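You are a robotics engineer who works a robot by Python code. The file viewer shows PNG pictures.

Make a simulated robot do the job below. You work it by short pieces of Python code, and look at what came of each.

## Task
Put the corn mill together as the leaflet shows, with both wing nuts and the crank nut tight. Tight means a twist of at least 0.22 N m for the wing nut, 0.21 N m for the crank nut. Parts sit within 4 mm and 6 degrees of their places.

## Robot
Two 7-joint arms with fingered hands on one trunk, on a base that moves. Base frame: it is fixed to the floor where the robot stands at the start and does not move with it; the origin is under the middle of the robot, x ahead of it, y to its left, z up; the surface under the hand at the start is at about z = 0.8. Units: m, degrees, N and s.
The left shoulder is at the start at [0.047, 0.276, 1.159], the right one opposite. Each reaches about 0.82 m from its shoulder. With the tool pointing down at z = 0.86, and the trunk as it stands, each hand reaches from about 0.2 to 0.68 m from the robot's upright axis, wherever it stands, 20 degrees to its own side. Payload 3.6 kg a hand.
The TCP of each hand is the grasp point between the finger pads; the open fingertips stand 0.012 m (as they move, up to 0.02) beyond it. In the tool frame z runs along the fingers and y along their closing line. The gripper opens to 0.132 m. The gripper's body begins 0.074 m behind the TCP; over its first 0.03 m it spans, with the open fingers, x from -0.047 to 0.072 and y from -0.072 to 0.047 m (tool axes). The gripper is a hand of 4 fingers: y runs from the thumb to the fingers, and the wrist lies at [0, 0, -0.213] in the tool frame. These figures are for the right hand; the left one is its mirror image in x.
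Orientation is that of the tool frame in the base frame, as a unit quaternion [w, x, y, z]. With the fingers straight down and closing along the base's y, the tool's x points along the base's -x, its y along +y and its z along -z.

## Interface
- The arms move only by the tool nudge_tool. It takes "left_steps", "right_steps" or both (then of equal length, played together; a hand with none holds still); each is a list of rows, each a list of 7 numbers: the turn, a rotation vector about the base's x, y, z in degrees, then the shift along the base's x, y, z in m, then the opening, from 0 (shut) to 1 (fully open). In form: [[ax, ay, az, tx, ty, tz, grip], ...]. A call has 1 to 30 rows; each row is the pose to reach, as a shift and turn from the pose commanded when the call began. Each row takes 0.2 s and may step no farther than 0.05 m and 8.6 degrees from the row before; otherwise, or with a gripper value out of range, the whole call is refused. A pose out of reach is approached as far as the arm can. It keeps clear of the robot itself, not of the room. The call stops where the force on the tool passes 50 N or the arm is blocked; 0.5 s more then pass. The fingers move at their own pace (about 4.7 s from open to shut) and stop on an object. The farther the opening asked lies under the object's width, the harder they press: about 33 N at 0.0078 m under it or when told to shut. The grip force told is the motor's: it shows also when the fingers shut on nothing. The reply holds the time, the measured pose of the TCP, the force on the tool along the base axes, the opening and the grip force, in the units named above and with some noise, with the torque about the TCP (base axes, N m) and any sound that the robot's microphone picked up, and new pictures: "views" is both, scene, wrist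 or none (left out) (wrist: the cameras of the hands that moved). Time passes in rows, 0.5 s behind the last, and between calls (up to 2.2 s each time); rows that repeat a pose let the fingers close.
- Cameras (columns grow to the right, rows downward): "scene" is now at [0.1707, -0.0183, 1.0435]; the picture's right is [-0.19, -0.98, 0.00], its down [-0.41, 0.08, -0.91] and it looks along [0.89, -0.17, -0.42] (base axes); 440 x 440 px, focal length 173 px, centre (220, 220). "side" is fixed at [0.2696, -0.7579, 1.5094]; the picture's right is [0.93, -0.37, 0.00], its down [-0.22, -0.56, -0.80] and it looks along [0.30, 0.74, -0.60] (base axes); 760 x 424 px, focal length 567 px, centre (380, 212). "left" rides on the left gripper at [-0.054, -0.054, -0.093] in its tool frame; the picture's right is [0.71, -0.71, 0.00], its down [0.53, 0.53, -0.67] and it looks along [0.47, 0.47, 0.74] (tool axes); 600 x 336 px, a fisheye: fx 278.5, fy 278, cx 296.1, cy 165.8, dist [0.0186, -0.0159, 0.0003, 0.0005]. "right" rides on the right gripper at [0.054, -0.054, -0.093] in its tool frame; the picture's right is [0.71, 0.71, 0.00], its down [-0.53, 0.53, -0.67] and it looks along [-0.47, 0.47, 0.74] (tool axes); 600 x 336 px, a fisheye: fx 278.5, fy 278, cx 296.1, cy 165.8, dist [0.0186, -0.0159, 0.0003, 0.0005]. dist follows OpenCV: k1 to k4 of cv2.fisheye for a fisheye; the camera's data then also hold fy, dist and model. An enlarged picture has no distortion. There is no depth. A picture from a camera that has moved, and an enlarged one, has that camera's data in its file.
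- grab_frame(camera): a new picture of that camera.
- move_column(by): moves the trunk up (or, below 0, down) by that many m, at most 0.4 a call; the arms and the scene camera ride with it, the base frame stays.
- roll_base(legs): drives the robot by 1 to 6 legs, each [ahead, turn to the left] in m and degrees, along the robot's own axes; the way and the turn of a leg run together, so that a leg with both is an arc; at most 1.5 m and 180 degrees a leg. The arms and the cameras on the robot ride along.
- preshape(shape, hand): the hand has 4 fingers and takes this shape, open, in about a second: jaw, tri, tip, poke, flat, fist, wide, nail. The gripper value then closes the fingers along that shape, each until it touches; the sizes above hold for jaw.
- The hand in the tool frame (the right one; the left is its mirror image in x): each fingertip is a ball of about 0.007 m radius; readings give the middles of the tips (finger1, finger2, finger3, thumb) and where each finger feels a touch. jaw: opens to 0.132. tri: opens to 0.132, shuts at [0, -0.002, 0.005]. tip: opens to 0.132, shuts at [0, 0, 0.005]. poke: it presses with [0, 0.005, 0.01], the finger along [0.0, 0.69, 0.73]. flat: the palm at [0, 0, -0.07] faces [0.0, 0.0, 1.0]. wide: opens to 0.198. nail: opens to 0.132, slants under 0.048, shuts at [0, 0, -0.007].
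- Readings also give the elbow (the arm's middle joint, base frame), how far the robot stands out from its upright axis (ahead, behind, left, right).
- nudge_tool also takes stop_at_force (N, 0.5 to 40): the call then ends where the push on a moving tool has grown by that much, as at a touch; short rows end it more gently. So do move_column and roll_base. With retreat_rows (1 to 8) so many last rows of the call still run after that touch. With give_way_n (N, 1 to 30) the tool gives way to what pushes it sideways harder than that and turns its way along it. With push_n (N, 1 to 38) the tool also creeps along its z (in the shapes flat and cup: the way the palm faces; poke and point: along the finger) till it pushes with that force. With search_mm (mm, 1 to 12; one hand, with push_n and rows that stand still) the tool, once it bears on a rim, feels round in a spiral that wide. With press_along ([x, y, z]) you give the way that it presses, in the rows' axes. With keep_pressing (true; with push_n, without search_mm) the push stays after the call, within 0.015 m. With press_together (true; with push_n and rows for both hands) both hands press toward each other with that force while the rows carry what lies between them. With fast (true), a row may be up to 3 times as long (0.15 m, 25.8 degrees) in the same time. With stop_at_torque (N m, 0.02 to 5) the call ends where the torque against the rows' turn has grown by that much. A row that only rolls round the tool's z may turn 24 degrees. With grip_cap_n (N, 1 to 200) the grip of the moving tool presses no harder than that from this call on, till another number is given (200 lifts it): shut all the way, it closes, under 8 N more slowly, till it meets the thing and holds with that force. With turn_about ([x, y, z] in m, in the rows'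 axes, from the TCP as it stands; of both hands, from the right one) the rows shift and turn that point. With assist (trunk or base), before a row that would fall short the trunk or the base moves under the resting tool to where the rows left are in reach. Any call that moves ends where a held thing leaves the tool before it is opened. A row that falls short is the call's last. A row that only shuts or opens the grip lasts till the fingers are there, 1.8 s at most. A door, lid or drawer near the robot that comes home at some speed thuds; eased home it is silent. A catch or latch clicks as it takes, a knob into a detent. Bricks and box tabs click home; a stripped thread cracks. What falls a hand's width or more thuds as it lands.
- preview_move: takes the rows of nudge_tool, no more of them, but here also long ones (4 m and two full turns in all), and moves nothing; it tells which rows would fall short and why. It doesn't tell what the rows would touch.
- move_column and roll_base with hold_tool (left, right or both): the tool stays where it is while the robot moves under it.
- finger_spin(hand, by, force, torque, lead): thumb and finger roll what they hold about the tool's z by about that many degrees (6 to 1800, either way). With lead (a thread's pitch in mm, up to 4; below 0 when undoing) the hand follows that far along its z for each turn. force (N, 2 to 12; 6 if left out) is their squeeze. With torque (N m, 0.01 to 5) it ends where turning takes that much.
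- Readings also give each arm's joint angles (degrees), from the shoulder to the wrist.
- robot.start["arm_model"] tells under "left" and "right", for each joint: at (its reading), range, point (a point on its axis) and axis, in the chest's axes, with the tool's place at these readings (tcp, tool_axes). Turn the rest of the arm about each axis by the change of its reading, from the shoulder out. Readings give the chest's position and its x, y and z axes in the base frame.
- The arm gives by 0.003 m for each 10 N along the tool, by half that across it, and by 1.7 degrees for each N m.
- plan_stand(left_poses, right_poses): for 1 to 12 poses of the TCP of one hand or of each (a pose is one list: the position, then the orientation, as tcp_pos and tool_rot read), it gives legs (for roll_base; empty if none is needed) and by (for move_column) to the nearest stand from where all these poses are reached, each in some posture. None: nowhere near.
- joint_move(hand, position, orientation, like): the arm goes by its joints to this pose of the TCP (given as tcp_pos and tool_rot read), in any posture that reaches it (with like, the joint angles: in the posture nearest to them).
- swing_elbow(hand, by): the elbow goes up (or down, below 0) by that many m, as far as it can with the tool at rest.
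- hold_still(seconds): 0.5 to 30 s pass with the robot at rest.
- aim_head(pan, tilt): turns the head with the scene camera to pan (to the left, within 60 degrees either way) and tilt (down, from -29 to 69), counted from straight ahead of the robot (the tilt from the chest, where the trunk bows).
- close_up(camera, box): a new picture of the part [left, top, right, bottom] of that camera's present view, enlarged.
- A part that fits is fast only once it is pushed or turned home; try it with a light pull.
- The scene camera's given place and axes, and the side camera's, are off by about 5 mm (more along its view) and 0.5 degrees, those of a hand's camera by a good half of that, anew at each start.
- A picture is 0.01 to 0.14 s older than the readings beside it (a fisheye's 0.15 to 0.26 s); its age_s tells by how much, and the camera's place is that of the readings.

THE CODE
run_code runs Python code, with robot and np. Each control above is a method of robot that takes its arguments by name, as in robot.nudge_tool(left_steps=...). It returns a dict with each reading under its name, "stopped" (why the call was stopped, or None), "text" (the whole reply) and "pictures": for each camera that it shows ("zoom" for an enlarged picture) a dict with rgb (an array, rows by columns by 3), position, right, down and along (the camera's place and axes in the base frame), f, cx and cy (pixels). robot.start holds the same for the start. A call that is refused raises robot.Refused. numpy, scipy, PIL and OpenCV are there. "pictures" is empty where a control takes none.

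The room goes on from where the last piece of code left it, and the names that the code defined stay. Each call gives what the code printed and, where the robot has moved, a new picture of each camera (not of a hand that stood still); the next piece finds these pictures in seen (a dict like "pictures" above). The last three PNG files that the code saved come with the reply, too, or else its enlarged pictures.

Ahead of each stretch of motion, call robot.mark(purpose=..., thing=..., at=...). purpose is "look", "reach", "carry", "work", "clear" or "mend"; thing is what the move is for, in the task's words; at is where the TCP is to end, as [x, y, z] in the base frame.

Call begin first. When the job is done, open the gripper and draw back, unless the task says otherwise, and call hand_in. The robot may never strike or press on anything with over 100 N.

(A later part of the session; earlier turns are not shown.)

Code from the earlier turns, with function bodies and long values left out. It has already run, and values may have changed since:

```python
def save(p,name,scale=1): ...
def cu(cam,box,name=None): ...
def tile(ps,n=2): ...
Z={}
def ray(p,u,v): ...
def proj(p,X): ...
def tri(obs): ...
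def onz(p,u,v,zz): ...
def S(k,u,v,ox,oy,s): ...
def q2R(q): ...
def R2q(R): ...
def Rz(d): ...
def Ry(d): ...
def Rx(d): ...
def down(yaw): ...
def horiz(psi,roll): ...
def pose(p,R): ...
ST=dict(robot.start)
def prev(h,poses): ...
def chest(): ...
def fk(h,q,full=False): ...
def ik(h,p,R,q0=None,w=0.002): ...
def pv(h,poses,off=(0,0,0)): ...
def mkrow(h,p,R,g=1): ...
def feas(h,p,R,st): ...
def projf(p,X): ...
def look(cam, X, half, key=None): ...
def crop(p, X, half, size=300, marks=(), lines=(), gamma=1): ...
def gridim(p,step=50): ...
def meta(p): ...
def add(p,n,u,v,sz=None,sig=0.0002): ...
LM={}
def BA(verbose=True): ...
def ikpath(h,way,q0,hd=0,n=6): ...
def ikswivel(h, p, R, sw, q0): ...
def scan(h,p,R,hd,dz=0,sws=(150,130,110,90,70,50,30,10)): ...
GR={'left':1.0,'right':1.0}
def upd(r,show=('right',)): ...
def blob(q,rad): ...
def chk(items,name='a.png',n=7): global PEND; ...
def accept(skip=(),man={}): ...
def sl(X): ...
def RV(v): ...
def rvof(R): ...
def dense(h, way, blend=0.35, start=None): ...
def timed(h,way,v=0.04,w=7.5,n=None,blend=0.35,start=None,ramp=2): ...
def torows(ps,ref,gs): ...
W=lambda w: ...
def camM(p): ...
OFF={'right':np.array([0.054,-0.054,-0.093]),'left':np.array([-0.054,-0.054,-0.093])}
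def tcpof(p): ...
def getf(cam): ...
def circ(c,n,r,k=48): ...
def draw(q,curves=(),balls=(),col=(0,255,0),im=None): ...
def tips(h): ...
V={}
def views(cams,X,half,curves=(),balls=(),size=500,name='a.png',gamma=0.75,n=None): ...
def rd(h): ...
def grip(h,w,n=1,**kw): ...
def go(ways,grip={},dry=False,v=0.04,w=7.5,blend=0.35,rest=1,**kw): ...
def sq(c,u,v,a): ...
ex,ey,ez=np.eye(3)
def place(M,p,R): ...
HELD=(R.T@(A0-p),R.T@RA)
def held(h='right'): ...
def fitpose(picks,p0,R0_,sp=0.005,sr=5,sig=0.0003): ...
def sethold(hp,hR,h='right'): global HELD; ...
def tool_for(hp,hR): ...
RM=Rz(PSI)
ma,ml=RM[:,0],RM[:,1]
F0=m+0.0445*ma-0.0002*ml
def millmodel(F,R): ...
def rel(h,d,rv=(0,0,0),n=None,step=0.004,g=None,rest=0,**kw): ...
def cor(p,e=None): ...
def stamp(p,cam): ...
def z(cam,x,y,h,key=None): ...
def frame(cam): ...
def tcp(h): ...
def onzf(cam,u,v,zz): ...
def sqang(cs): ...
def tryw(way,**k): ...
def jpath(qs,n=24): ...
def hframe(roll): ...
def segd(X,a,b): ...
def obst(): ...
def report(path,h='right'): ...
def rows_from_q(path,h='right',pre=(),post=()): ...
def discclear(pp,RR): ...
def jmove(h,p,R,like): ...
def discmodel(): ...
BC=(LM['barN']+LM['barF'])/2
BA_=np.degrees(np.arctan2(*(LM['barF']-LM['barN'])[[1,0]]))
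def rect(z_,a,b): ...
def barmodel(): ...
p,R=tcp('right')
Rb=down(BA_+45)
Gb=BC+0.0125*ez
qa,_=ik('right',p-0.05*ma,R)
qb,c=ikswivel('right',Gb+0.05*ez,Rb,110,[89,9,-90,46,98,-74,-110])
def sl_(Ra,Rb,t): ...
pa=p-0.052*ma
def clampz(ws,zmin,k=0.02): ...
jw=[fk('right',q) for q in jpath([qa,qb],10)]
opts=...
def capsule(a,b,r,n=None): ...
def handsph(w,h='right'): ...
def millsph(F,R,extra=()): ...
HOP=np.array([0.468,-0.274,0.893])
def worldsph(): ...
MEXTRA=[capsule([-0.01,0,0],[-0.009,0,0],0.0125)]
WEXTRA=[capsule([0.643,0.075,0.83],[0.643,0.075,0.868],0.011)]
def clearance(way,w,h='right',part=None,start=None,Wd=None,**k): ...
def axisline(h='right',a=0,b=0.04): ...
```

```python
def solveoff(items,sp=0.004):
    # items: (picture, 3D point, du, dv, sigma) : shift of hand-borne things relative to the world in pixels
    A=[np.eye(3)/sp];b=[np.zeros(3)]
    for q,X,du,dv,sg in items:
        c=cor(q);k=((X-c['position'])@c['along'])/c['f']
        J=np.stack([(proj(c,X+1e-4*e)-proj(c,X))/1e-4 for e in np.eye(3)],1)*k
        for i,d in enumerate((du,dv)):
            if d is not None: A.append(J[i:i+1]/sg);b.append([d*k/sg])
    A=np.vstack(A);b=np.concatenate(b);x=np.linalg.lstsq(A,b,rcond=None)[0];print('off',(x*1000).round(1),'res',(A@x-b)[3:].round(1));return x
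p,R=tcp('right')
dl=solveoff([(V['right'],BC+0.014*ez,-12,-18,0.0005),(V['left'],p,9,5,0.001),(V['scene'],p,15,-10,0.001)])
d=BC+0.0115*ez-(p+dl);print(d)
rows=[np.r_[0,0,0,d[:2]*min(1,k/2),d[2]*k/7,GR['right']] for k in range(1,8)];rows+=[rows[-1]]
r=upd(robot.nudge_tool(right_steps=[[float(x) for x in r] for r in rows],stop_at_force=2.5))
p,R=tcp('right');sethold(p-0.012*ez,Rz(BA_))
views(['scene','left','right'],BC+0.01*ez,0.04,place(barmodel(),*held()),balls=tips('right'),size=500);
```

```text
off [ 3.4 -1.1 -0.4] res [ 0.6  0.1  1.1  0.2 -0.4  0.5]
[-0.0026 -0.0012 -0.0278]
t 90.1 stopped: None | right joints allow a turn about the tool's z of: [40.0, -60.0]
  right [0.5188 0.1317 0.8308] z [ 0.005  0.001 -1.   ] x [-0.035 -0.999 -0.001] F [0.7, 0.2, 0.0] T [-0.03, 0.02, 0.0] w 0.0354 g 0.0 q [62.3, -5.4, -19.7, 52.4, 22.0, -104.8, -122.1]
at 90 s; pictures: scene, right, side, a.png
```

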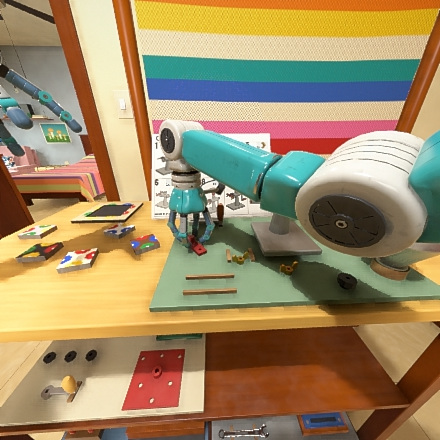

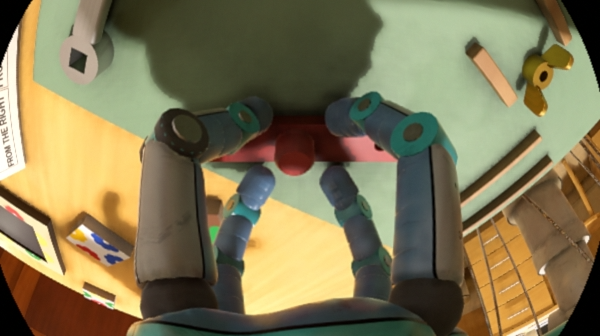

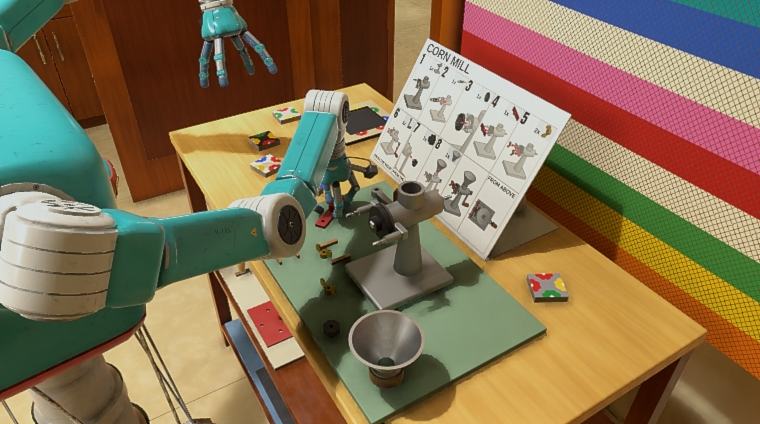

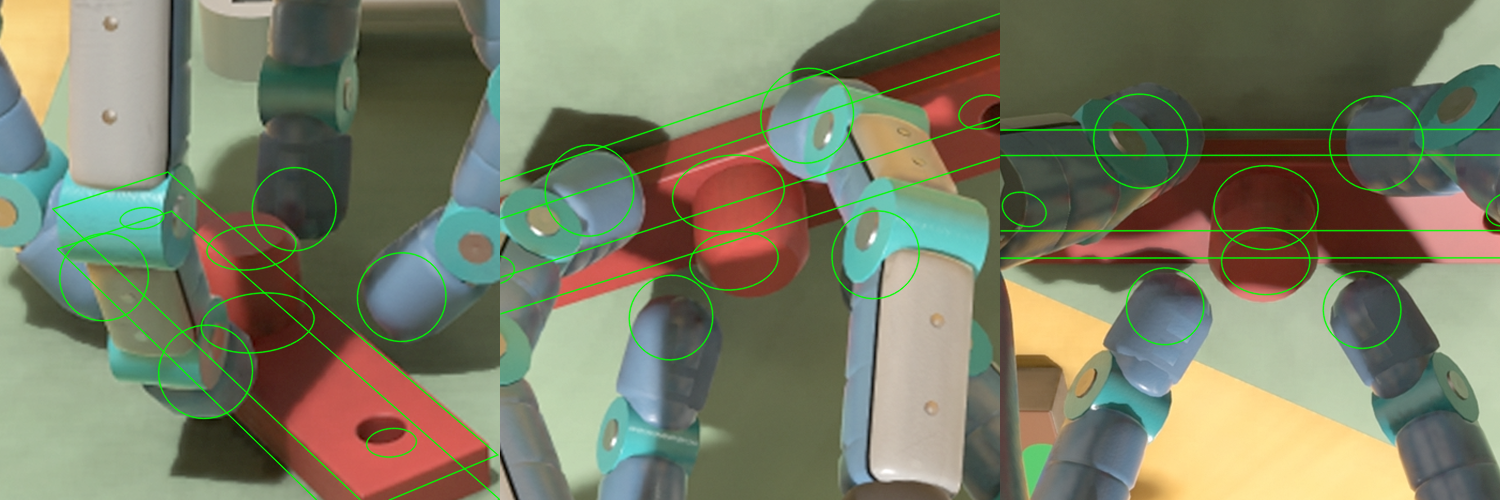

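```python
grip('right',0,1)
p,R=tcp('right');sethold(p-0.011*ez,Rz(BA_))
def partsph(S):
    S=np.vstack(S).copy();S[:,:3]=HELD[0]+S[:,:3]@HELD[1].T;return S
BARS=partsph([capsule([-0.051,s*0.007,-0.0035],[0.051,s*0.007,-0.0035],0.005) for s in(1,0,-1)])
c_=[tool_for(F0-0.063*ma,hframe(90*k)) for k in(1,3)];KB=(1,3)[int(np.argmax([(c[1]@OFF['right'])[2] for c in c_]))]
P1,RH=tool_for(F0-0.063*ma,hframe(90*KB));print(P1)
way=[(p+0.075*ez,R),(np.array([0.51,0.07,0.91]),Rz(8)@sl_(RH,R,0.55)@Rz(28)),(P1+0.055*ml-0.025*ez,Rz(4)@sl_(RH,R,0.15)@Rz(15)),(P1,RH)]
clearance(way,0.018,part=BARS);go({'right':way},dry=True)
views(['scene','left','right'],BC+0.005*ez,0.06,place(barmodel(),*held()),size=600);
```

```text
t 91.3 stopped: None | left_mean force: [0.05, -0.11, -0.01] / right_mean force: [-0.06, -0.12, 0.35] / right_touch: [[0.0197, 0.0033, 0.0109], [0.0042, 0.0189, 0.0129], [-0.0201, -0.0047, 0.0119], [-0.0038, -0.0191, 0.0123]] / right joints allow a turn about the tool's z of: [40.0, -60.0]
  right [0.5186 0.132  0.831 ] z [ 0.005  0.002 -1.   ] x [-0.035 -0.999 -0.002] F [-0.2, 0.4, 0.5] T [0.08, -0.01, -0.01] w 0.0244 g 32.9 q [62.2, -5.4, -19.7, 52.6, 22.0, -104.8, -122.1]
  tips [[0.0216, -0.0011, 0.0058], [0.0001, 0.02, 0.0062], [-0.0212, -0.0001, 0.0048], [-0.0003, -0.0181, 0.0046]]
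[ 0.464  -0.1067  0.953 ]
clear [66, 75, 80, 88, 95, 95, 90, 86, 82, 79, 78, 70, 62, 53, 42, 32, 25, 21, 18, 15, 16, 16, 12, 9, 8, 9, 9, 9] zmin 0.818
19 rows: every row is in reach
at 91 s; pictures: scene, right, side, a.png
```

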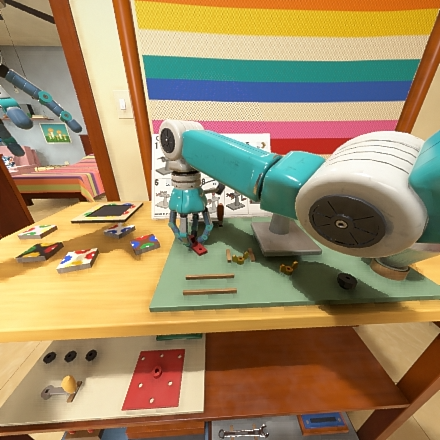

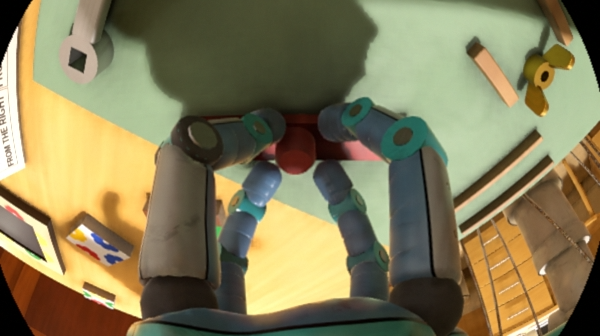

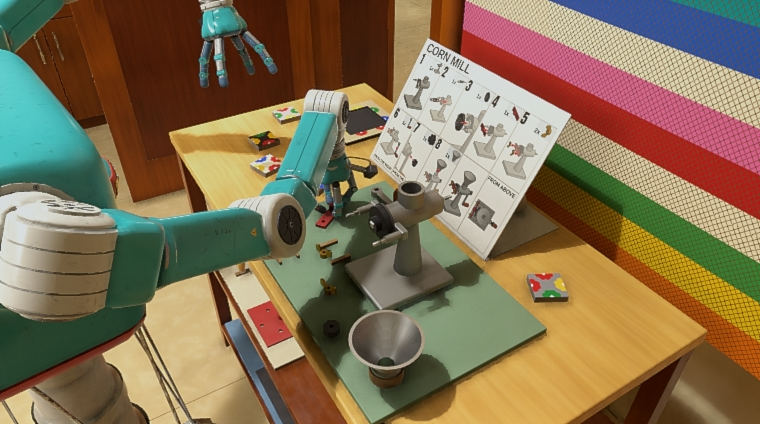

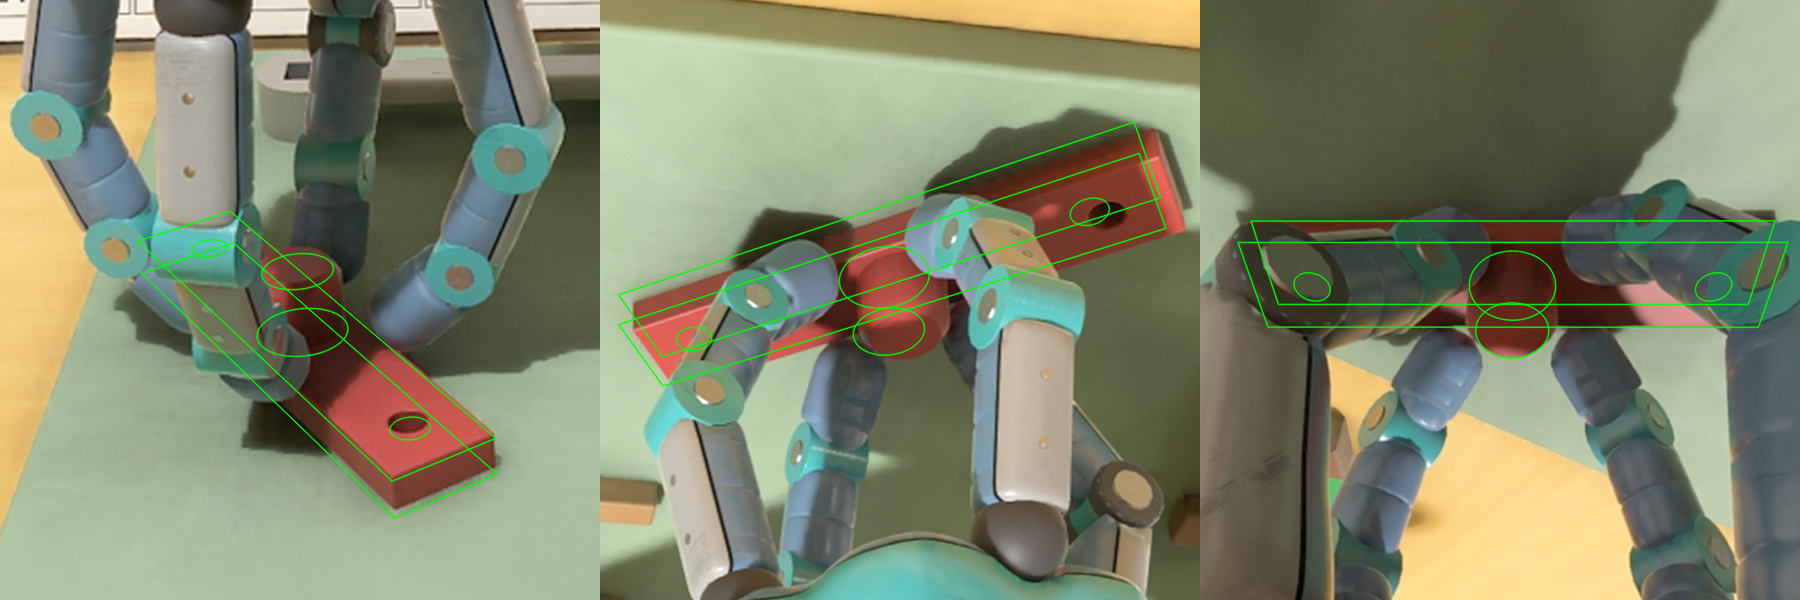

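```python
def rows_(h,rows,**kw):
    rows=[[float(x) for x in r] for r in rows];r=robot.nudge_tool(**{h+'_steps':rows},**kw);GR[h]=rows[-1][6];upd(r,(h,));print('  tips',ST[h+'_fingertips']);return r
robot.mark(purpose='mend',thing='red bar',at=(p+0.002*ez).tolist())
rows_('right',[[0,0,0,0,0,0,W(0.031)],[0,0,0,0,0,0.0025,W(0.031)],[0,0,0,0,0,0.0025,W(0.031)],[0,0,0,0,0,0.0025,0]])
p,R=tcp('right');sethold(p-0.0133*ez,Rz(BA_))
views(['scene','left','right'],BC+0.005*ez,0.06,place(barmodel(),*held()),size=600);
```

```text
t 94.1 stopped: None | left_mean force: [0.1, 0.21, -0.07] / right_mean force: [-0.11, 0.19, 0.3] / right_touch: [[0.0092, -0.0006, 0.0054], [0.0001, 0.0072, 0.0033], [-0.0065, -0.0009, 0.0052], [0.0009, -0.0108, 0.0059]] / right joints allow a turn about the tool's z of: [40.0, -60.0]
  right [0.5185 0.1331 0.8333] z [ 0.005 -0.001 -1.   ] x [-0.035 -0.999  0.   ] F [-0.9, -0.2, 0.8] T [0.01, 0.02, -0.01] w 0.0148 g 27.3 q [62.5, -5.5, -19.6, 52.5, 22.1, -105.1, -122.0]
  tips [[0.0128, 0.0006, 0.0057], [0.0003, 0.0101, 0.0044], [-0.0102, 0.0001, 0.0042], [-0.0004, -0.0143, 0.0056]]
at 94 s; pictures: scene, right, side, a.png
```

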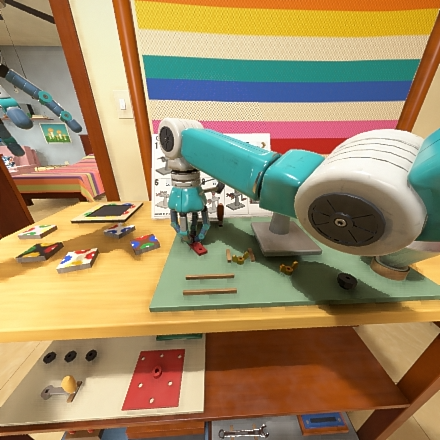

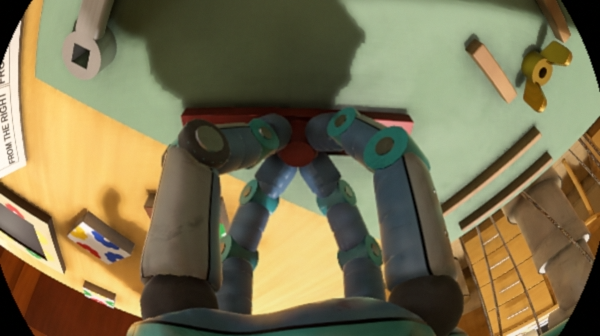

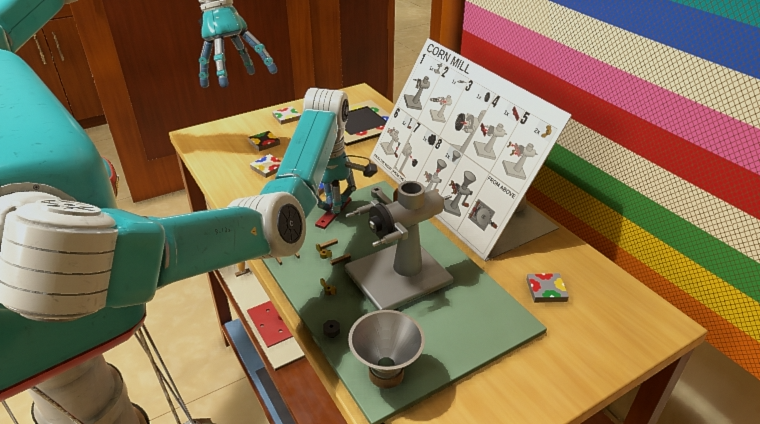

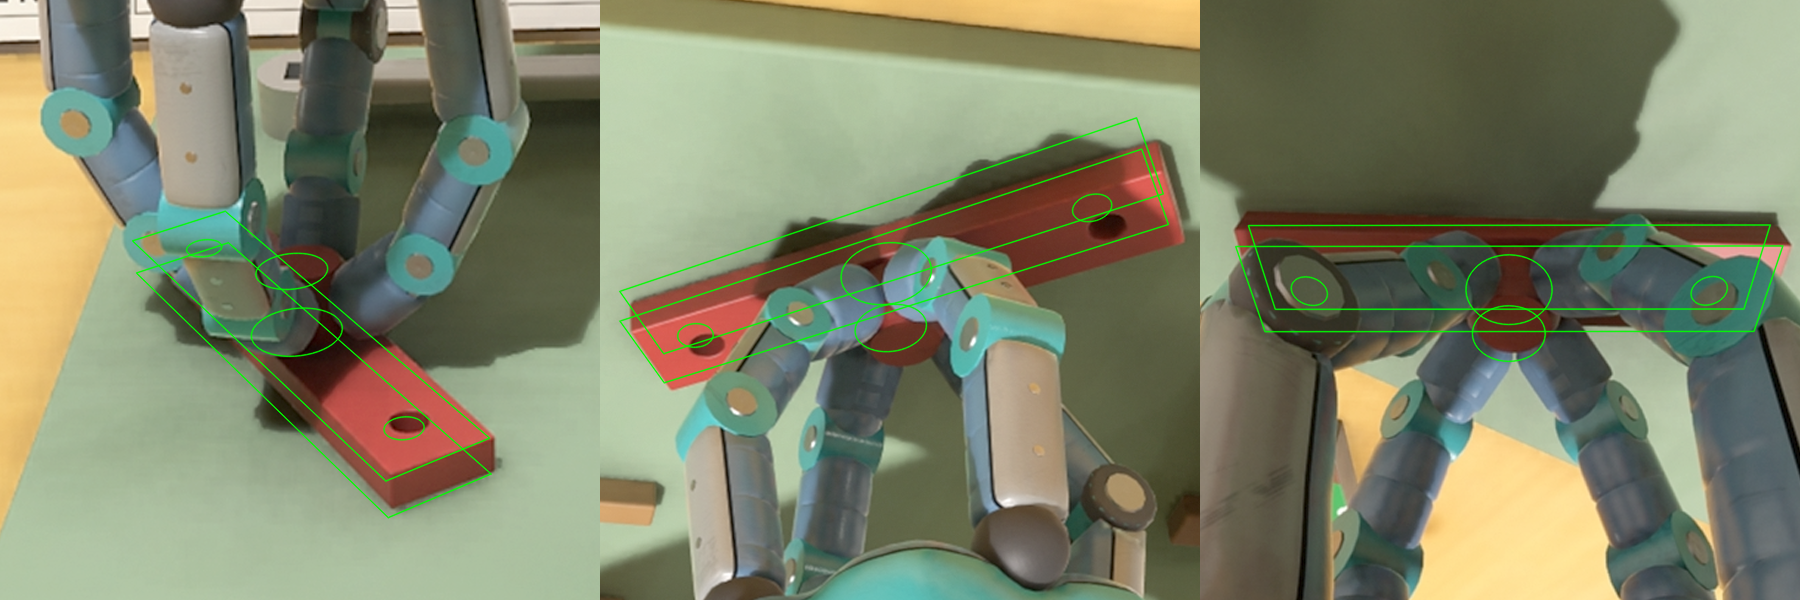

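```python
BARS=partsph([capsule([-0.051,s*0.007,-0.0035],[0.051,s*0.007,-0.0035],0.005) for s in(1,0,-1)])
P1,RH=tool_for(F0-0.062*ma,hframe(90*KB));print(P1)
way=[(p+0.075*ez,R),(np.array([0.51,0.07,0.91]),Rz(8)@sl_(RH,R,0.55)@Rz(28)),(P1+0.055*ml-0.025*ez-0.003*ma,Rz(4)@sl_(RH,R,0.15)@Rz(15)),(P1,RH)]
c=clearance(way,0.018,part=BARS)
if min(c)>5 and go({'right':way},dry=True):
    robot.mark(purpose='carry',thing='red bar',at=(F0-0.043*ma).tolist())
    go({'right':way},rest=2)
def barmodel(): return [rect(0,0.054,0.011),rect(-0.007,0.054,0.011),circ([0.0418,0,0],ez,0.0037),circ([-0.0418,0,0],ez,0.0037)]
print(RM.T@(held()[0]-F0),ST['right_fingertips'])
views(['scene','left','right','side'],F0-0.05*ma,0.06,place(barmodel(),*held())+millmodel(F0,RM),size=750,gamma=0.7);
```

```text
[ 0.4627 -0.1069  0.953 ]
clear [68, 77, 81, 89, 96, 96, 92, 87, 83, 80, 78, 71, 62, 53, 42, 33, 26, 23, 20, 18, 19, 18, 14, 10, 8, 8, 8, 8] zmin 0.818
19 rows: every row is in reach
t 98.8 stopped: None | left_mean force: [-0.07, -0.06, 0.1] / right_mean force: [0.22, -0.33, -1.3] / right_touch: [[0.0101, -0.001, 0.0049], [0.0003, 0.0068, 0.0041], [-0.0064, -0.0014, 0.0045], [0.001, -0.0108, 0.0043]] / right joints allow a turn about the tool's z of: [300.0, -50.0]
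  right [ 0.4632 -0.1064  0.954 ] z [0.987 0.161 0.001] x [ 0.114 -0.704  0.701] F [-0.6, -0.3, -1.7] T [0.01, 0.03, 0.02] w 0.0148 g 33.4 q [28.0, 48.5, -70.0, 140.2, -51.3, -96.8, -141.4]
  miss [0.4 0.5 1.1] [ 0.26  0.21 -0.01]
[-0.0615  0.0004  0.001 ] [[0.0128, 0.0006, 0.0057], [0.0003, 0.0101, 0.0044], [-0.0102, 0.0001, 0.0042], [0.0004, -0.0148, 0.0041]]
at 99 s; pictures: scene, right, side, a.png
```

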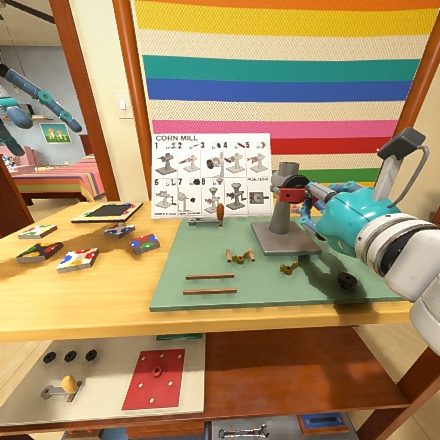

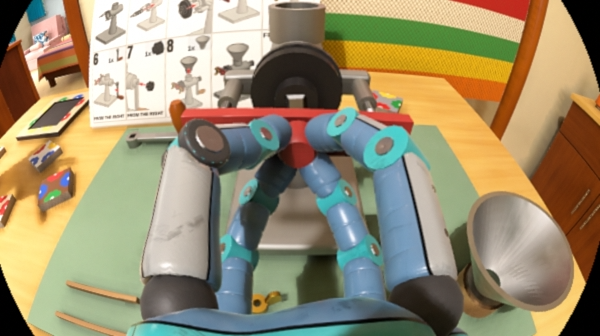

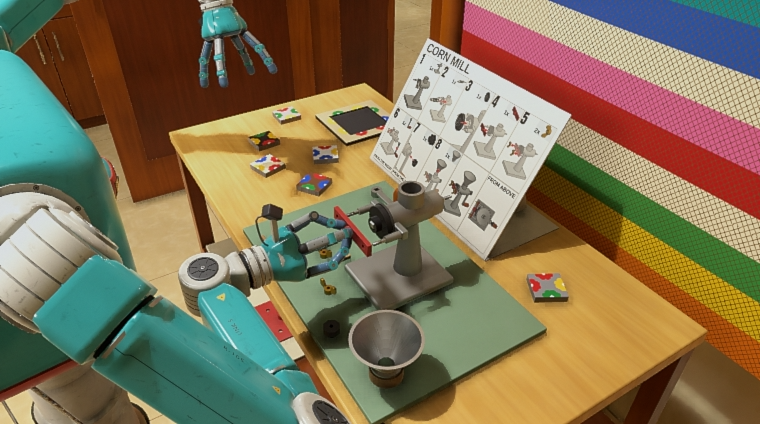

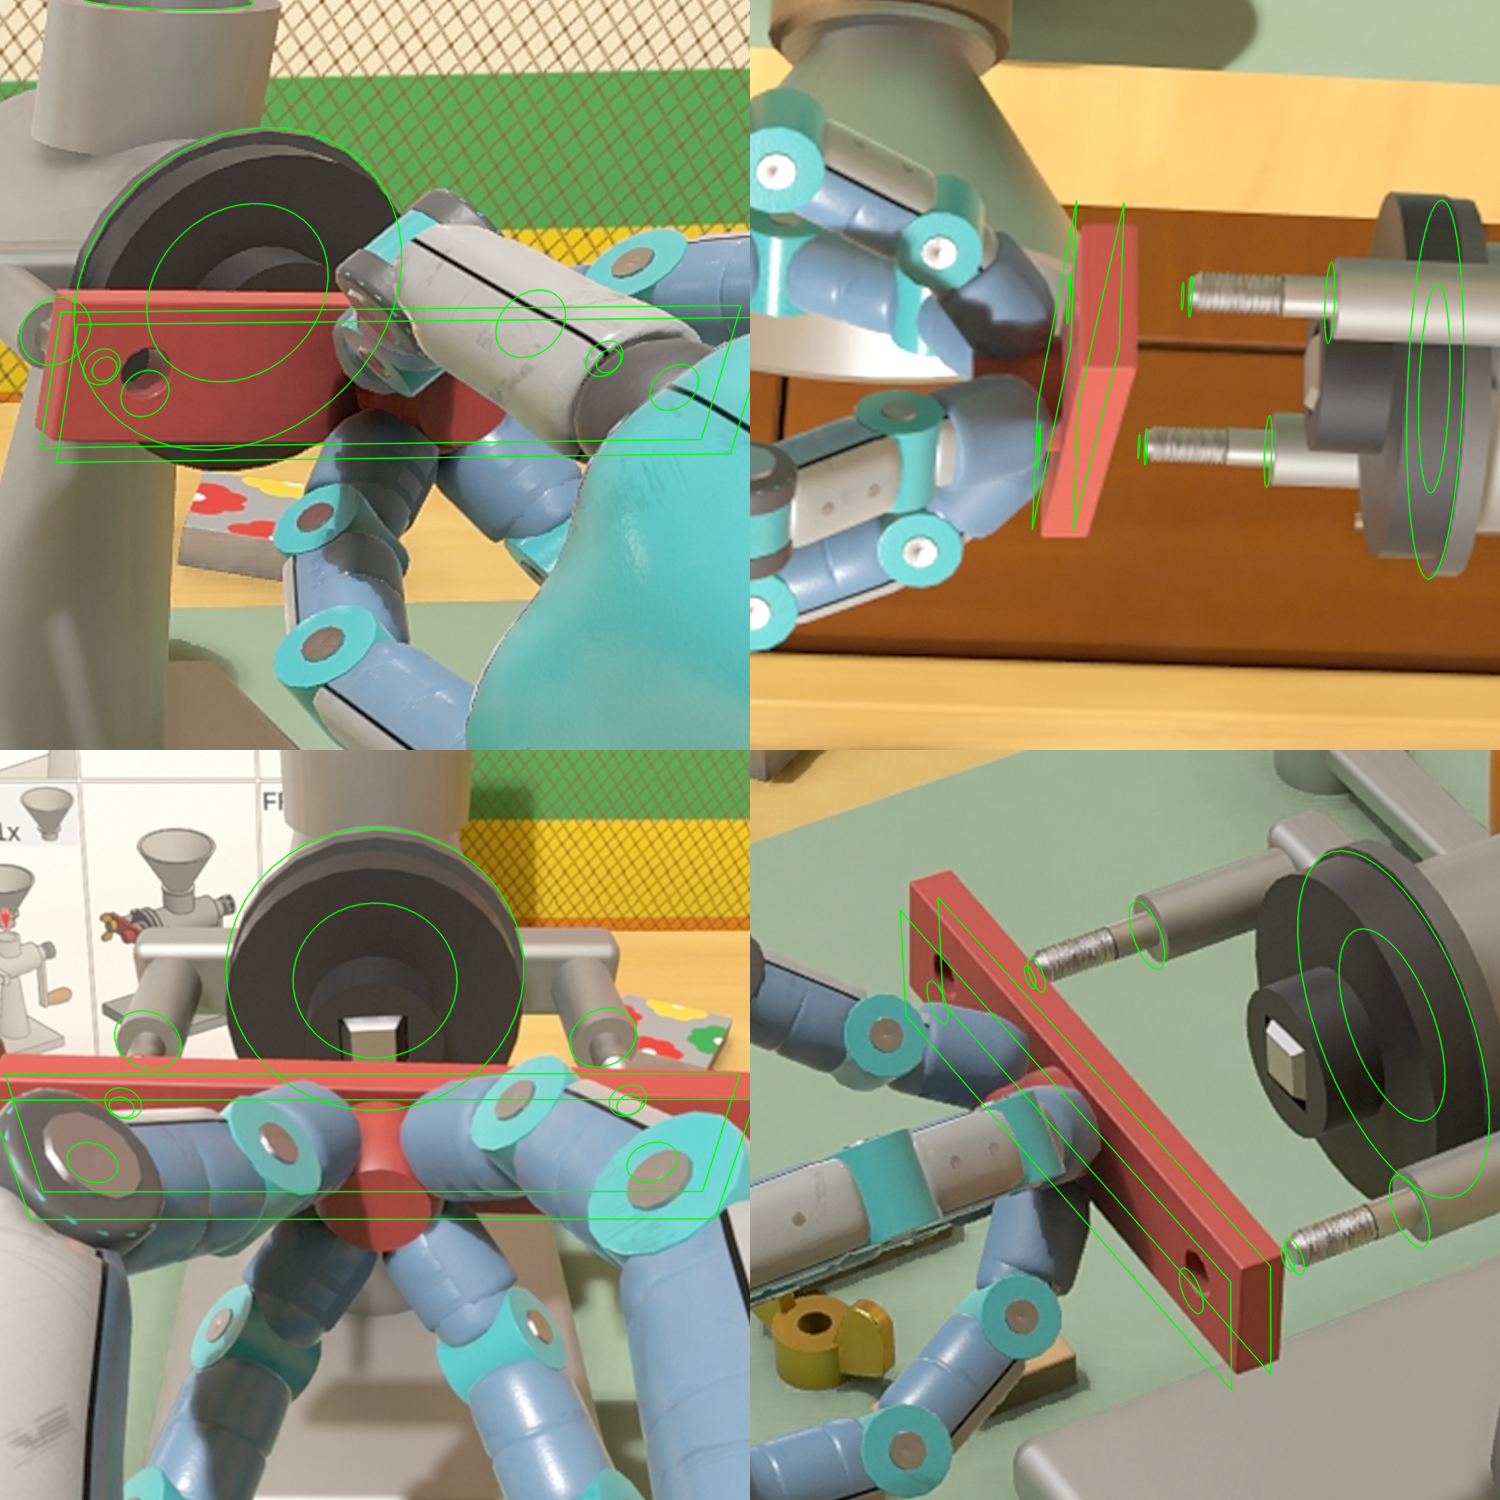

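```python
def anchor(q,pts):
    n=q['rgb'].shape[0];d=np.mean([np.array([u%n,v%n])-proj(cor(q),X) for X,u,v in pts],0)
    q=dict(q);q['cx']+=d[0];q['cy']+=d[1];return q
def MP(x,y=0,z_=0): return F0+RM@np.array([x,y,z_])
tL,tR,sL,sR=MP(-.0445,.0418),MP(-.0445,-.0418),MP(-.0223,.0418),MP(-.0223,-.0418)
qs=dict(V['scene']);qs['cy']+=2
ql=anchor(V['left'],[(tL,1188,294),(tR,1143,444)]);qd=anchor(V['side'],[(tL,1034,971),(tR,1293,1253)]);qr=anchor(V['right'],[(sL,149,1044),(sR,604,1043)])
a_,b2,t_=0.0545,0.011,0.007
picks=[(qs,(0,.0418,0),145,372),(qs,(0,a_,b2),71,305),(qs,(0,a_,-b2),52,440),
(ql,(0,a_,-b2),1087,223),(ql,(t_,a_,-b2),1137,224),(ql,(0,a_,b2),1084,366),(ql,(t_,a_,b2),1134,367),(ql,(0,-a_,b2),1042,536),(ql,(t_,-a_,b2),1087,537),
(qd,(0,.0418,0),943,976),(qd,(0,-.0418,0),1198,1271),(qd,(0,a_,b2),911,883),(qd,(t_,a_,b2),949,870),(qd,(0,-a_,b2),1241,1272),(qd,(t_,-a_,b2),1283,1258),(qd,(0,-a_,-b2),1238,1374),(qd,(t_,-a_,-b2),1280,1359),
(qr,(-0.014,0,0),379,1209),(qr,(t_,a_,b2),6,1054)]
bp,bR=fitpose(picks,MP(-0.06,0,0.003),RM)
print(RM.T@(bp-F0),rvof(RM.T@bR))
```

```text
fit dp [-0.5  0.5  0.5] dr [ 1.4  1.3 -0.2] res [ 0.   0.1  0.7 -0.6  0.1  0.2  0.1 -0.4 -0.2 -0.4  0.1  0.3 -0.1  0.3  0.1  0.  -0.7 -0.1  0.7  0.4  0.3  0.5 -0.   0.1 -0.   0.2  0.3 -0.5 -0.  -0.6  0.3
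  0.4 -0.1  0.4 -1.  -0.2 -0.8 -0.2]
[-0.0605  0.0005  0.0035] [ 1.3828  1.2823 -0.2483]
at 99 s; pictures: none, as the robot has not moved
```

```python
p,R=tcp('right');rv=RM@np.array([-1.4,-1.0,0.25])
d=RM@np.array([0,-0.0005,-0.0033])+(RV(rv)@(p-bp)-(p-bp))
rows=[np.r_[rv*0.6,d*0.6+0.001*ma,0],np.r_[rv,d+0.002*ma,0]]+[np.r_[rv,d+(0.002+0.0032*k)*ma,0] for k in range(1,11)]
r=rows_('right',rows,stop_at_force=7)
print(RM.T@(tcp('right')[0]-p))
views(['left','side','right'],F0-0.03*ma,0.06,size=600,gamma=0.7);
```

```text
t 101.5 stopped: stopped in row 11 (right hand): the force on the tool changed by as much as was asked; the commanded pose now lies on the row's line, as far along as the tool got | right_touch: [[0.0095, -0.0006, 0.0046], [0.0006, 0.0069, 0.004], [-0.0065, -0.001, 0.0043], [0.0013, -0.0109, 0.0044]] / right joints allow a turn about the tool's z of: [300.0, -50.0] / stopped in row 11 (right hand): the force on the tool changed by as much as was asked; the commanded pose now lies on the row's line, as far along as the tool got
  right [ 0.4866 -0.1048  0.9503] z [0.986 0.168 0.018] x [ 0.104 -0.684  0.722] F [-1.1, 1.1, -2.3] T [-0.01, 0.01, -0.01] w 0.0149 g 32.3 q [29.6, 49.9, -68.5, 136.2, -49.1, -93.0, -139.6]
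  tips [[0.0128, 0.0006, 0.0057], [0.0003, 0.0101, 0.0044], [-0.0102, 0.0001, 0.0042], [0.0004, -0.0148, 0.0041]]
[ 0.0234 -0.0021 -0.0038]
at 102 s; pictures: scene, right, side, a.png
```

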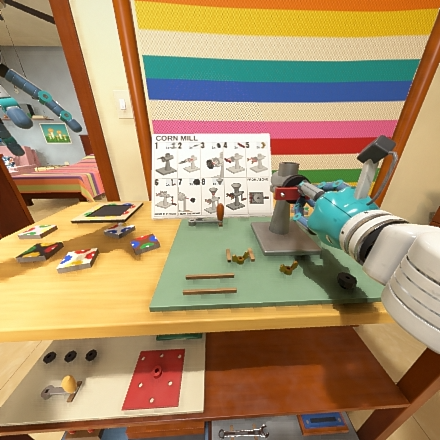

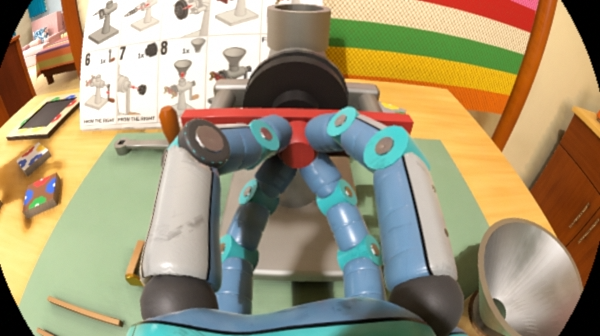

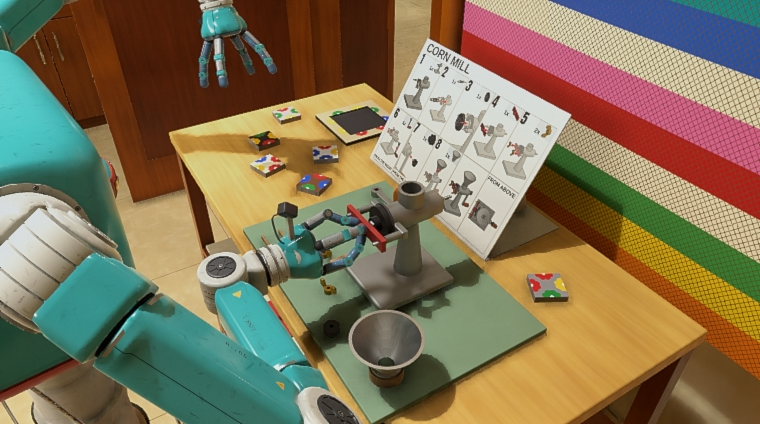

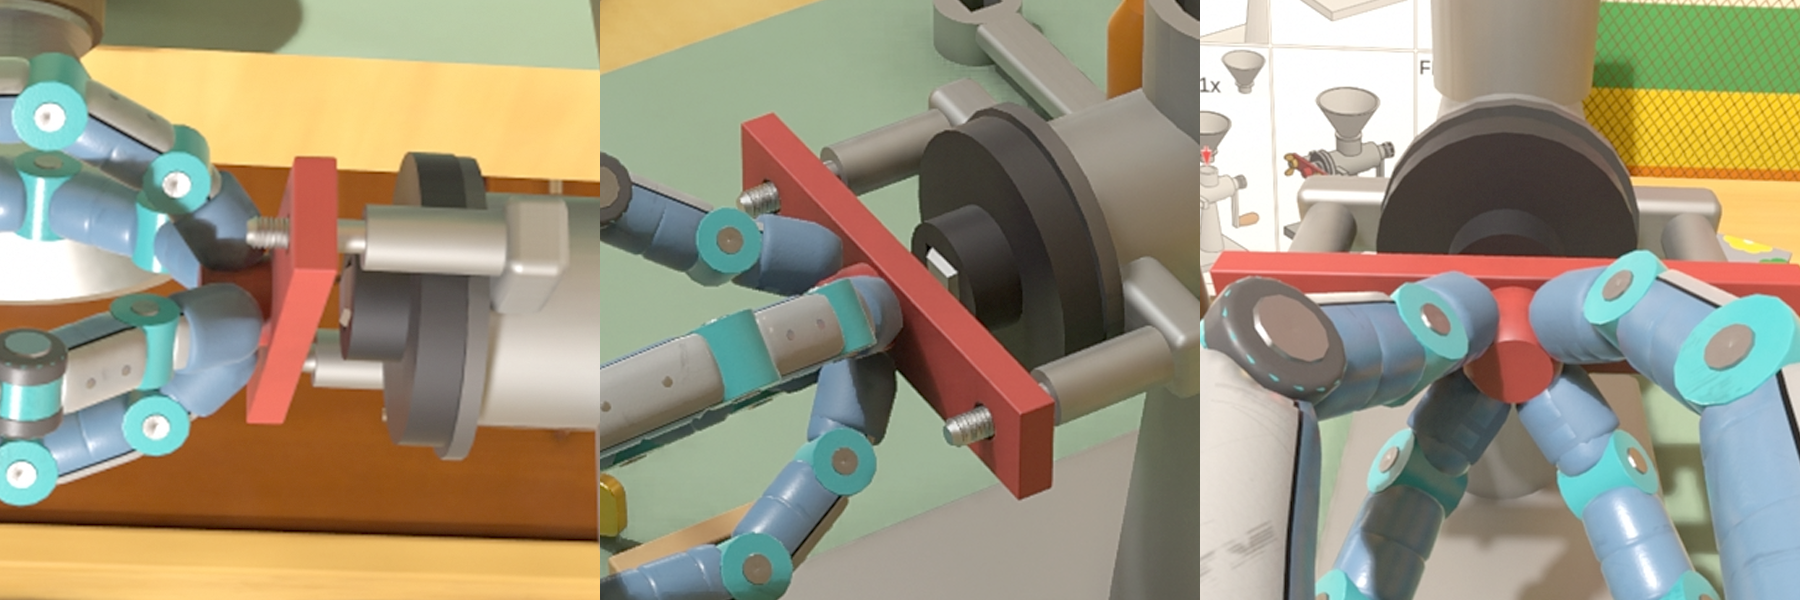

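```python
robot.mark(purpose='work',thing='red bar',at=(F0-0.043*ma).tolist())
p,R=tcp('right')
r=rows_('right',[np.r_[0,0,0,(0.0004*ml-0.0002*ez)*min(1,k/2),0] for k in range(1,9)],push_n=6,press_along=ma.tolist())
print(RM.T@(tcp('right')[0]-p))
i1=views(['left','side'],F0-0.025*ma,0.055,size=600,gamma=0.7,name=None)
i1+=views(['left'],F0+0.11*ma,0.05,size=600,name=None);save(tile(i1,3),'a.png')
```

```text
t 103.7 stopped: None | left_mean force: [-0.04, 0.09, 0.26] / right_mean force: [-4.05, -0.87, -2.22] / right_touch: [[0.0103, -0.0019, 0.005], [0.0015, 0.007, 0.005], [-0.007, -0.0014, 0.0036], [0.0013, -0.0107, 0.0038]] / right joints allow a turn about the tool's z of: [290.0, -60.0]
  right [ 0.4931 -0.1014  0.9509] z [0.985 0.169 0.016] x [ 0.105 -0.683  0.723] F [-5.8, -0.3, -1.7] T [0.0, -0.01, -0.05] w 0.0149 g 33.1 q [30.2, 49.9, -67.9, 135.2, -47.9, -92.2, -139.2]
  tips [[0.0128, 0.0006, 0.0057], [0.0003, 0.0101, 0.0044], [-0.0104, 0.0, 0.0044], [0.0004, -0.0148, 0.0041]]
[0.0069 0.0023 0.0006]
at 104 s; pictures: scene, right, side, a.png
```

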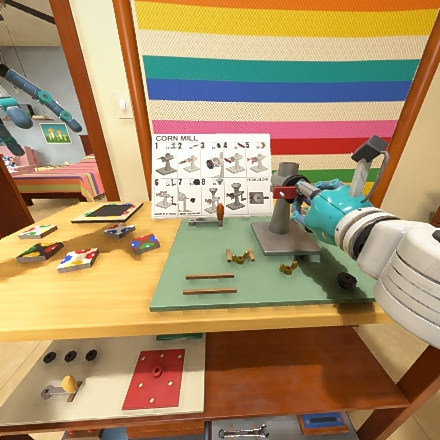

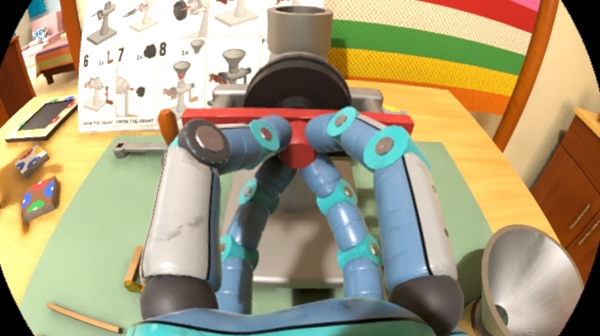

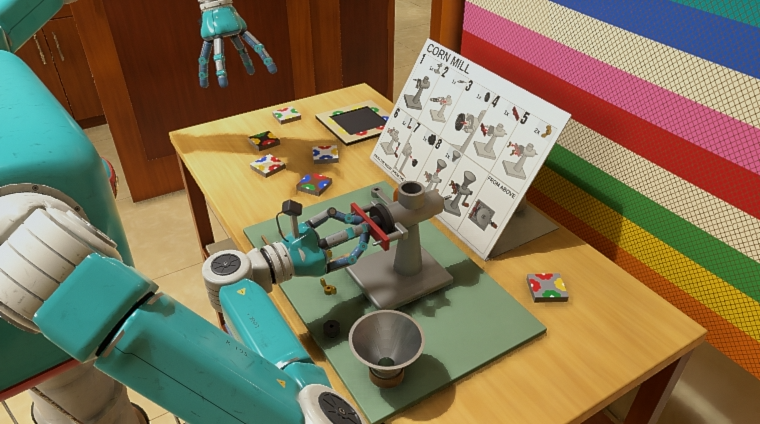

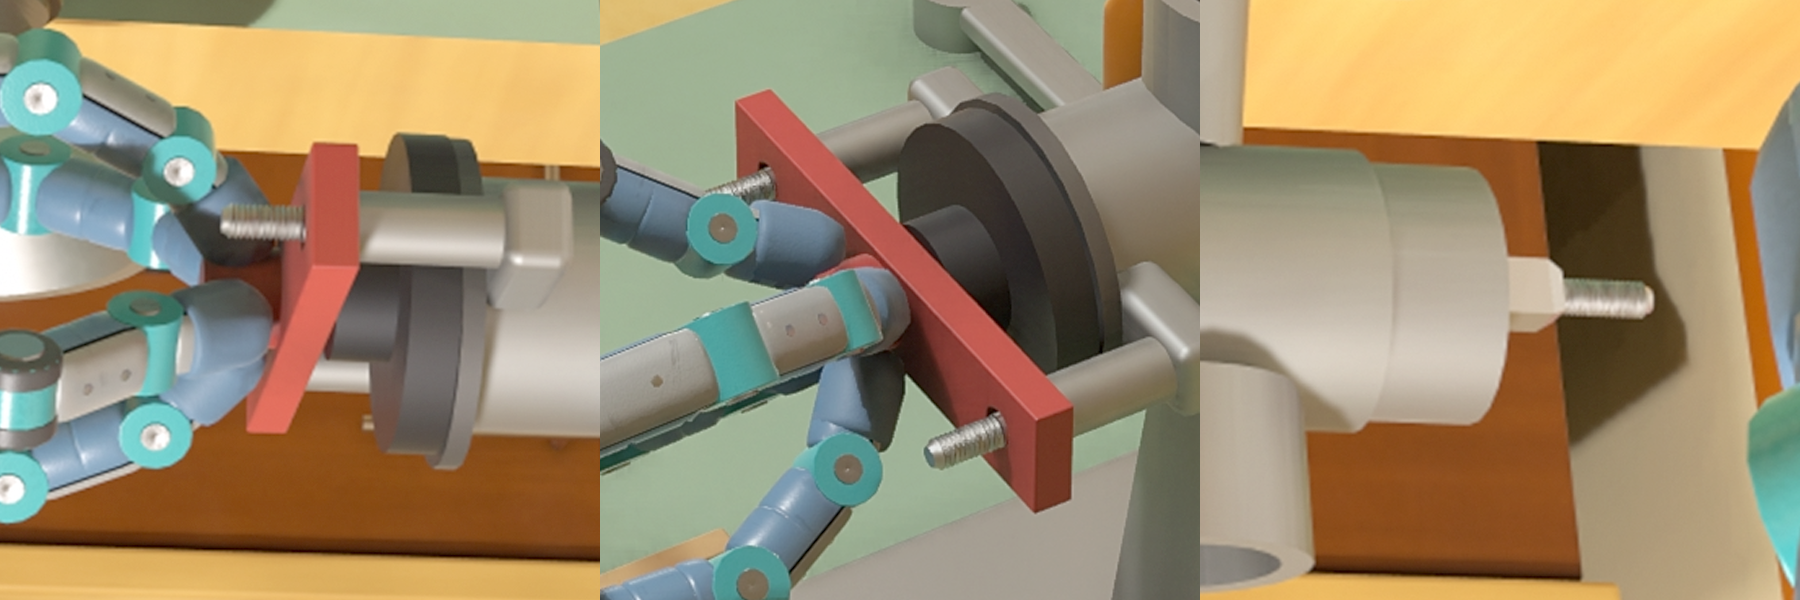

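```python
def wnmodel():
    M=[circ(0*ez,ez,0.008),circ(-0.010*ez,ez,0.008),circ(0*ez,ez,0.0033)]
    prof=np.array([[0.0065,0],[0.015,0.0115],[0.019,0.0125],[0.0215,0.009],[0.0205,0.0],[0.008,-0.008]])
    for s in(1,-1): M.append(np.c_[s*prof[:,0],np.zeros(6),prof[:,1]])
    return M
WA={'wn1':96.0,'wn2':108.0}
ims=[]
for n in WA: ims+=views(['side','left','scene'],LM[n],0.03,place(wnmodel(),LM[n],Rz(WA[n])),size=500,name=None)
save(tile(ims,3),'a.png')
ims=[]
for n in WA:
    for k in ('r_nuts',):
        Z[k]['cam']='right';q=crop(Z[k],LM[n],0.03,500);ims.append(draw(q,place(wnmodel(),LM[n],Rz(WA[n]))))
save(tile(ims,2),'b.png')
```

```text
at 104 s; pictures: a.png, b.png
```

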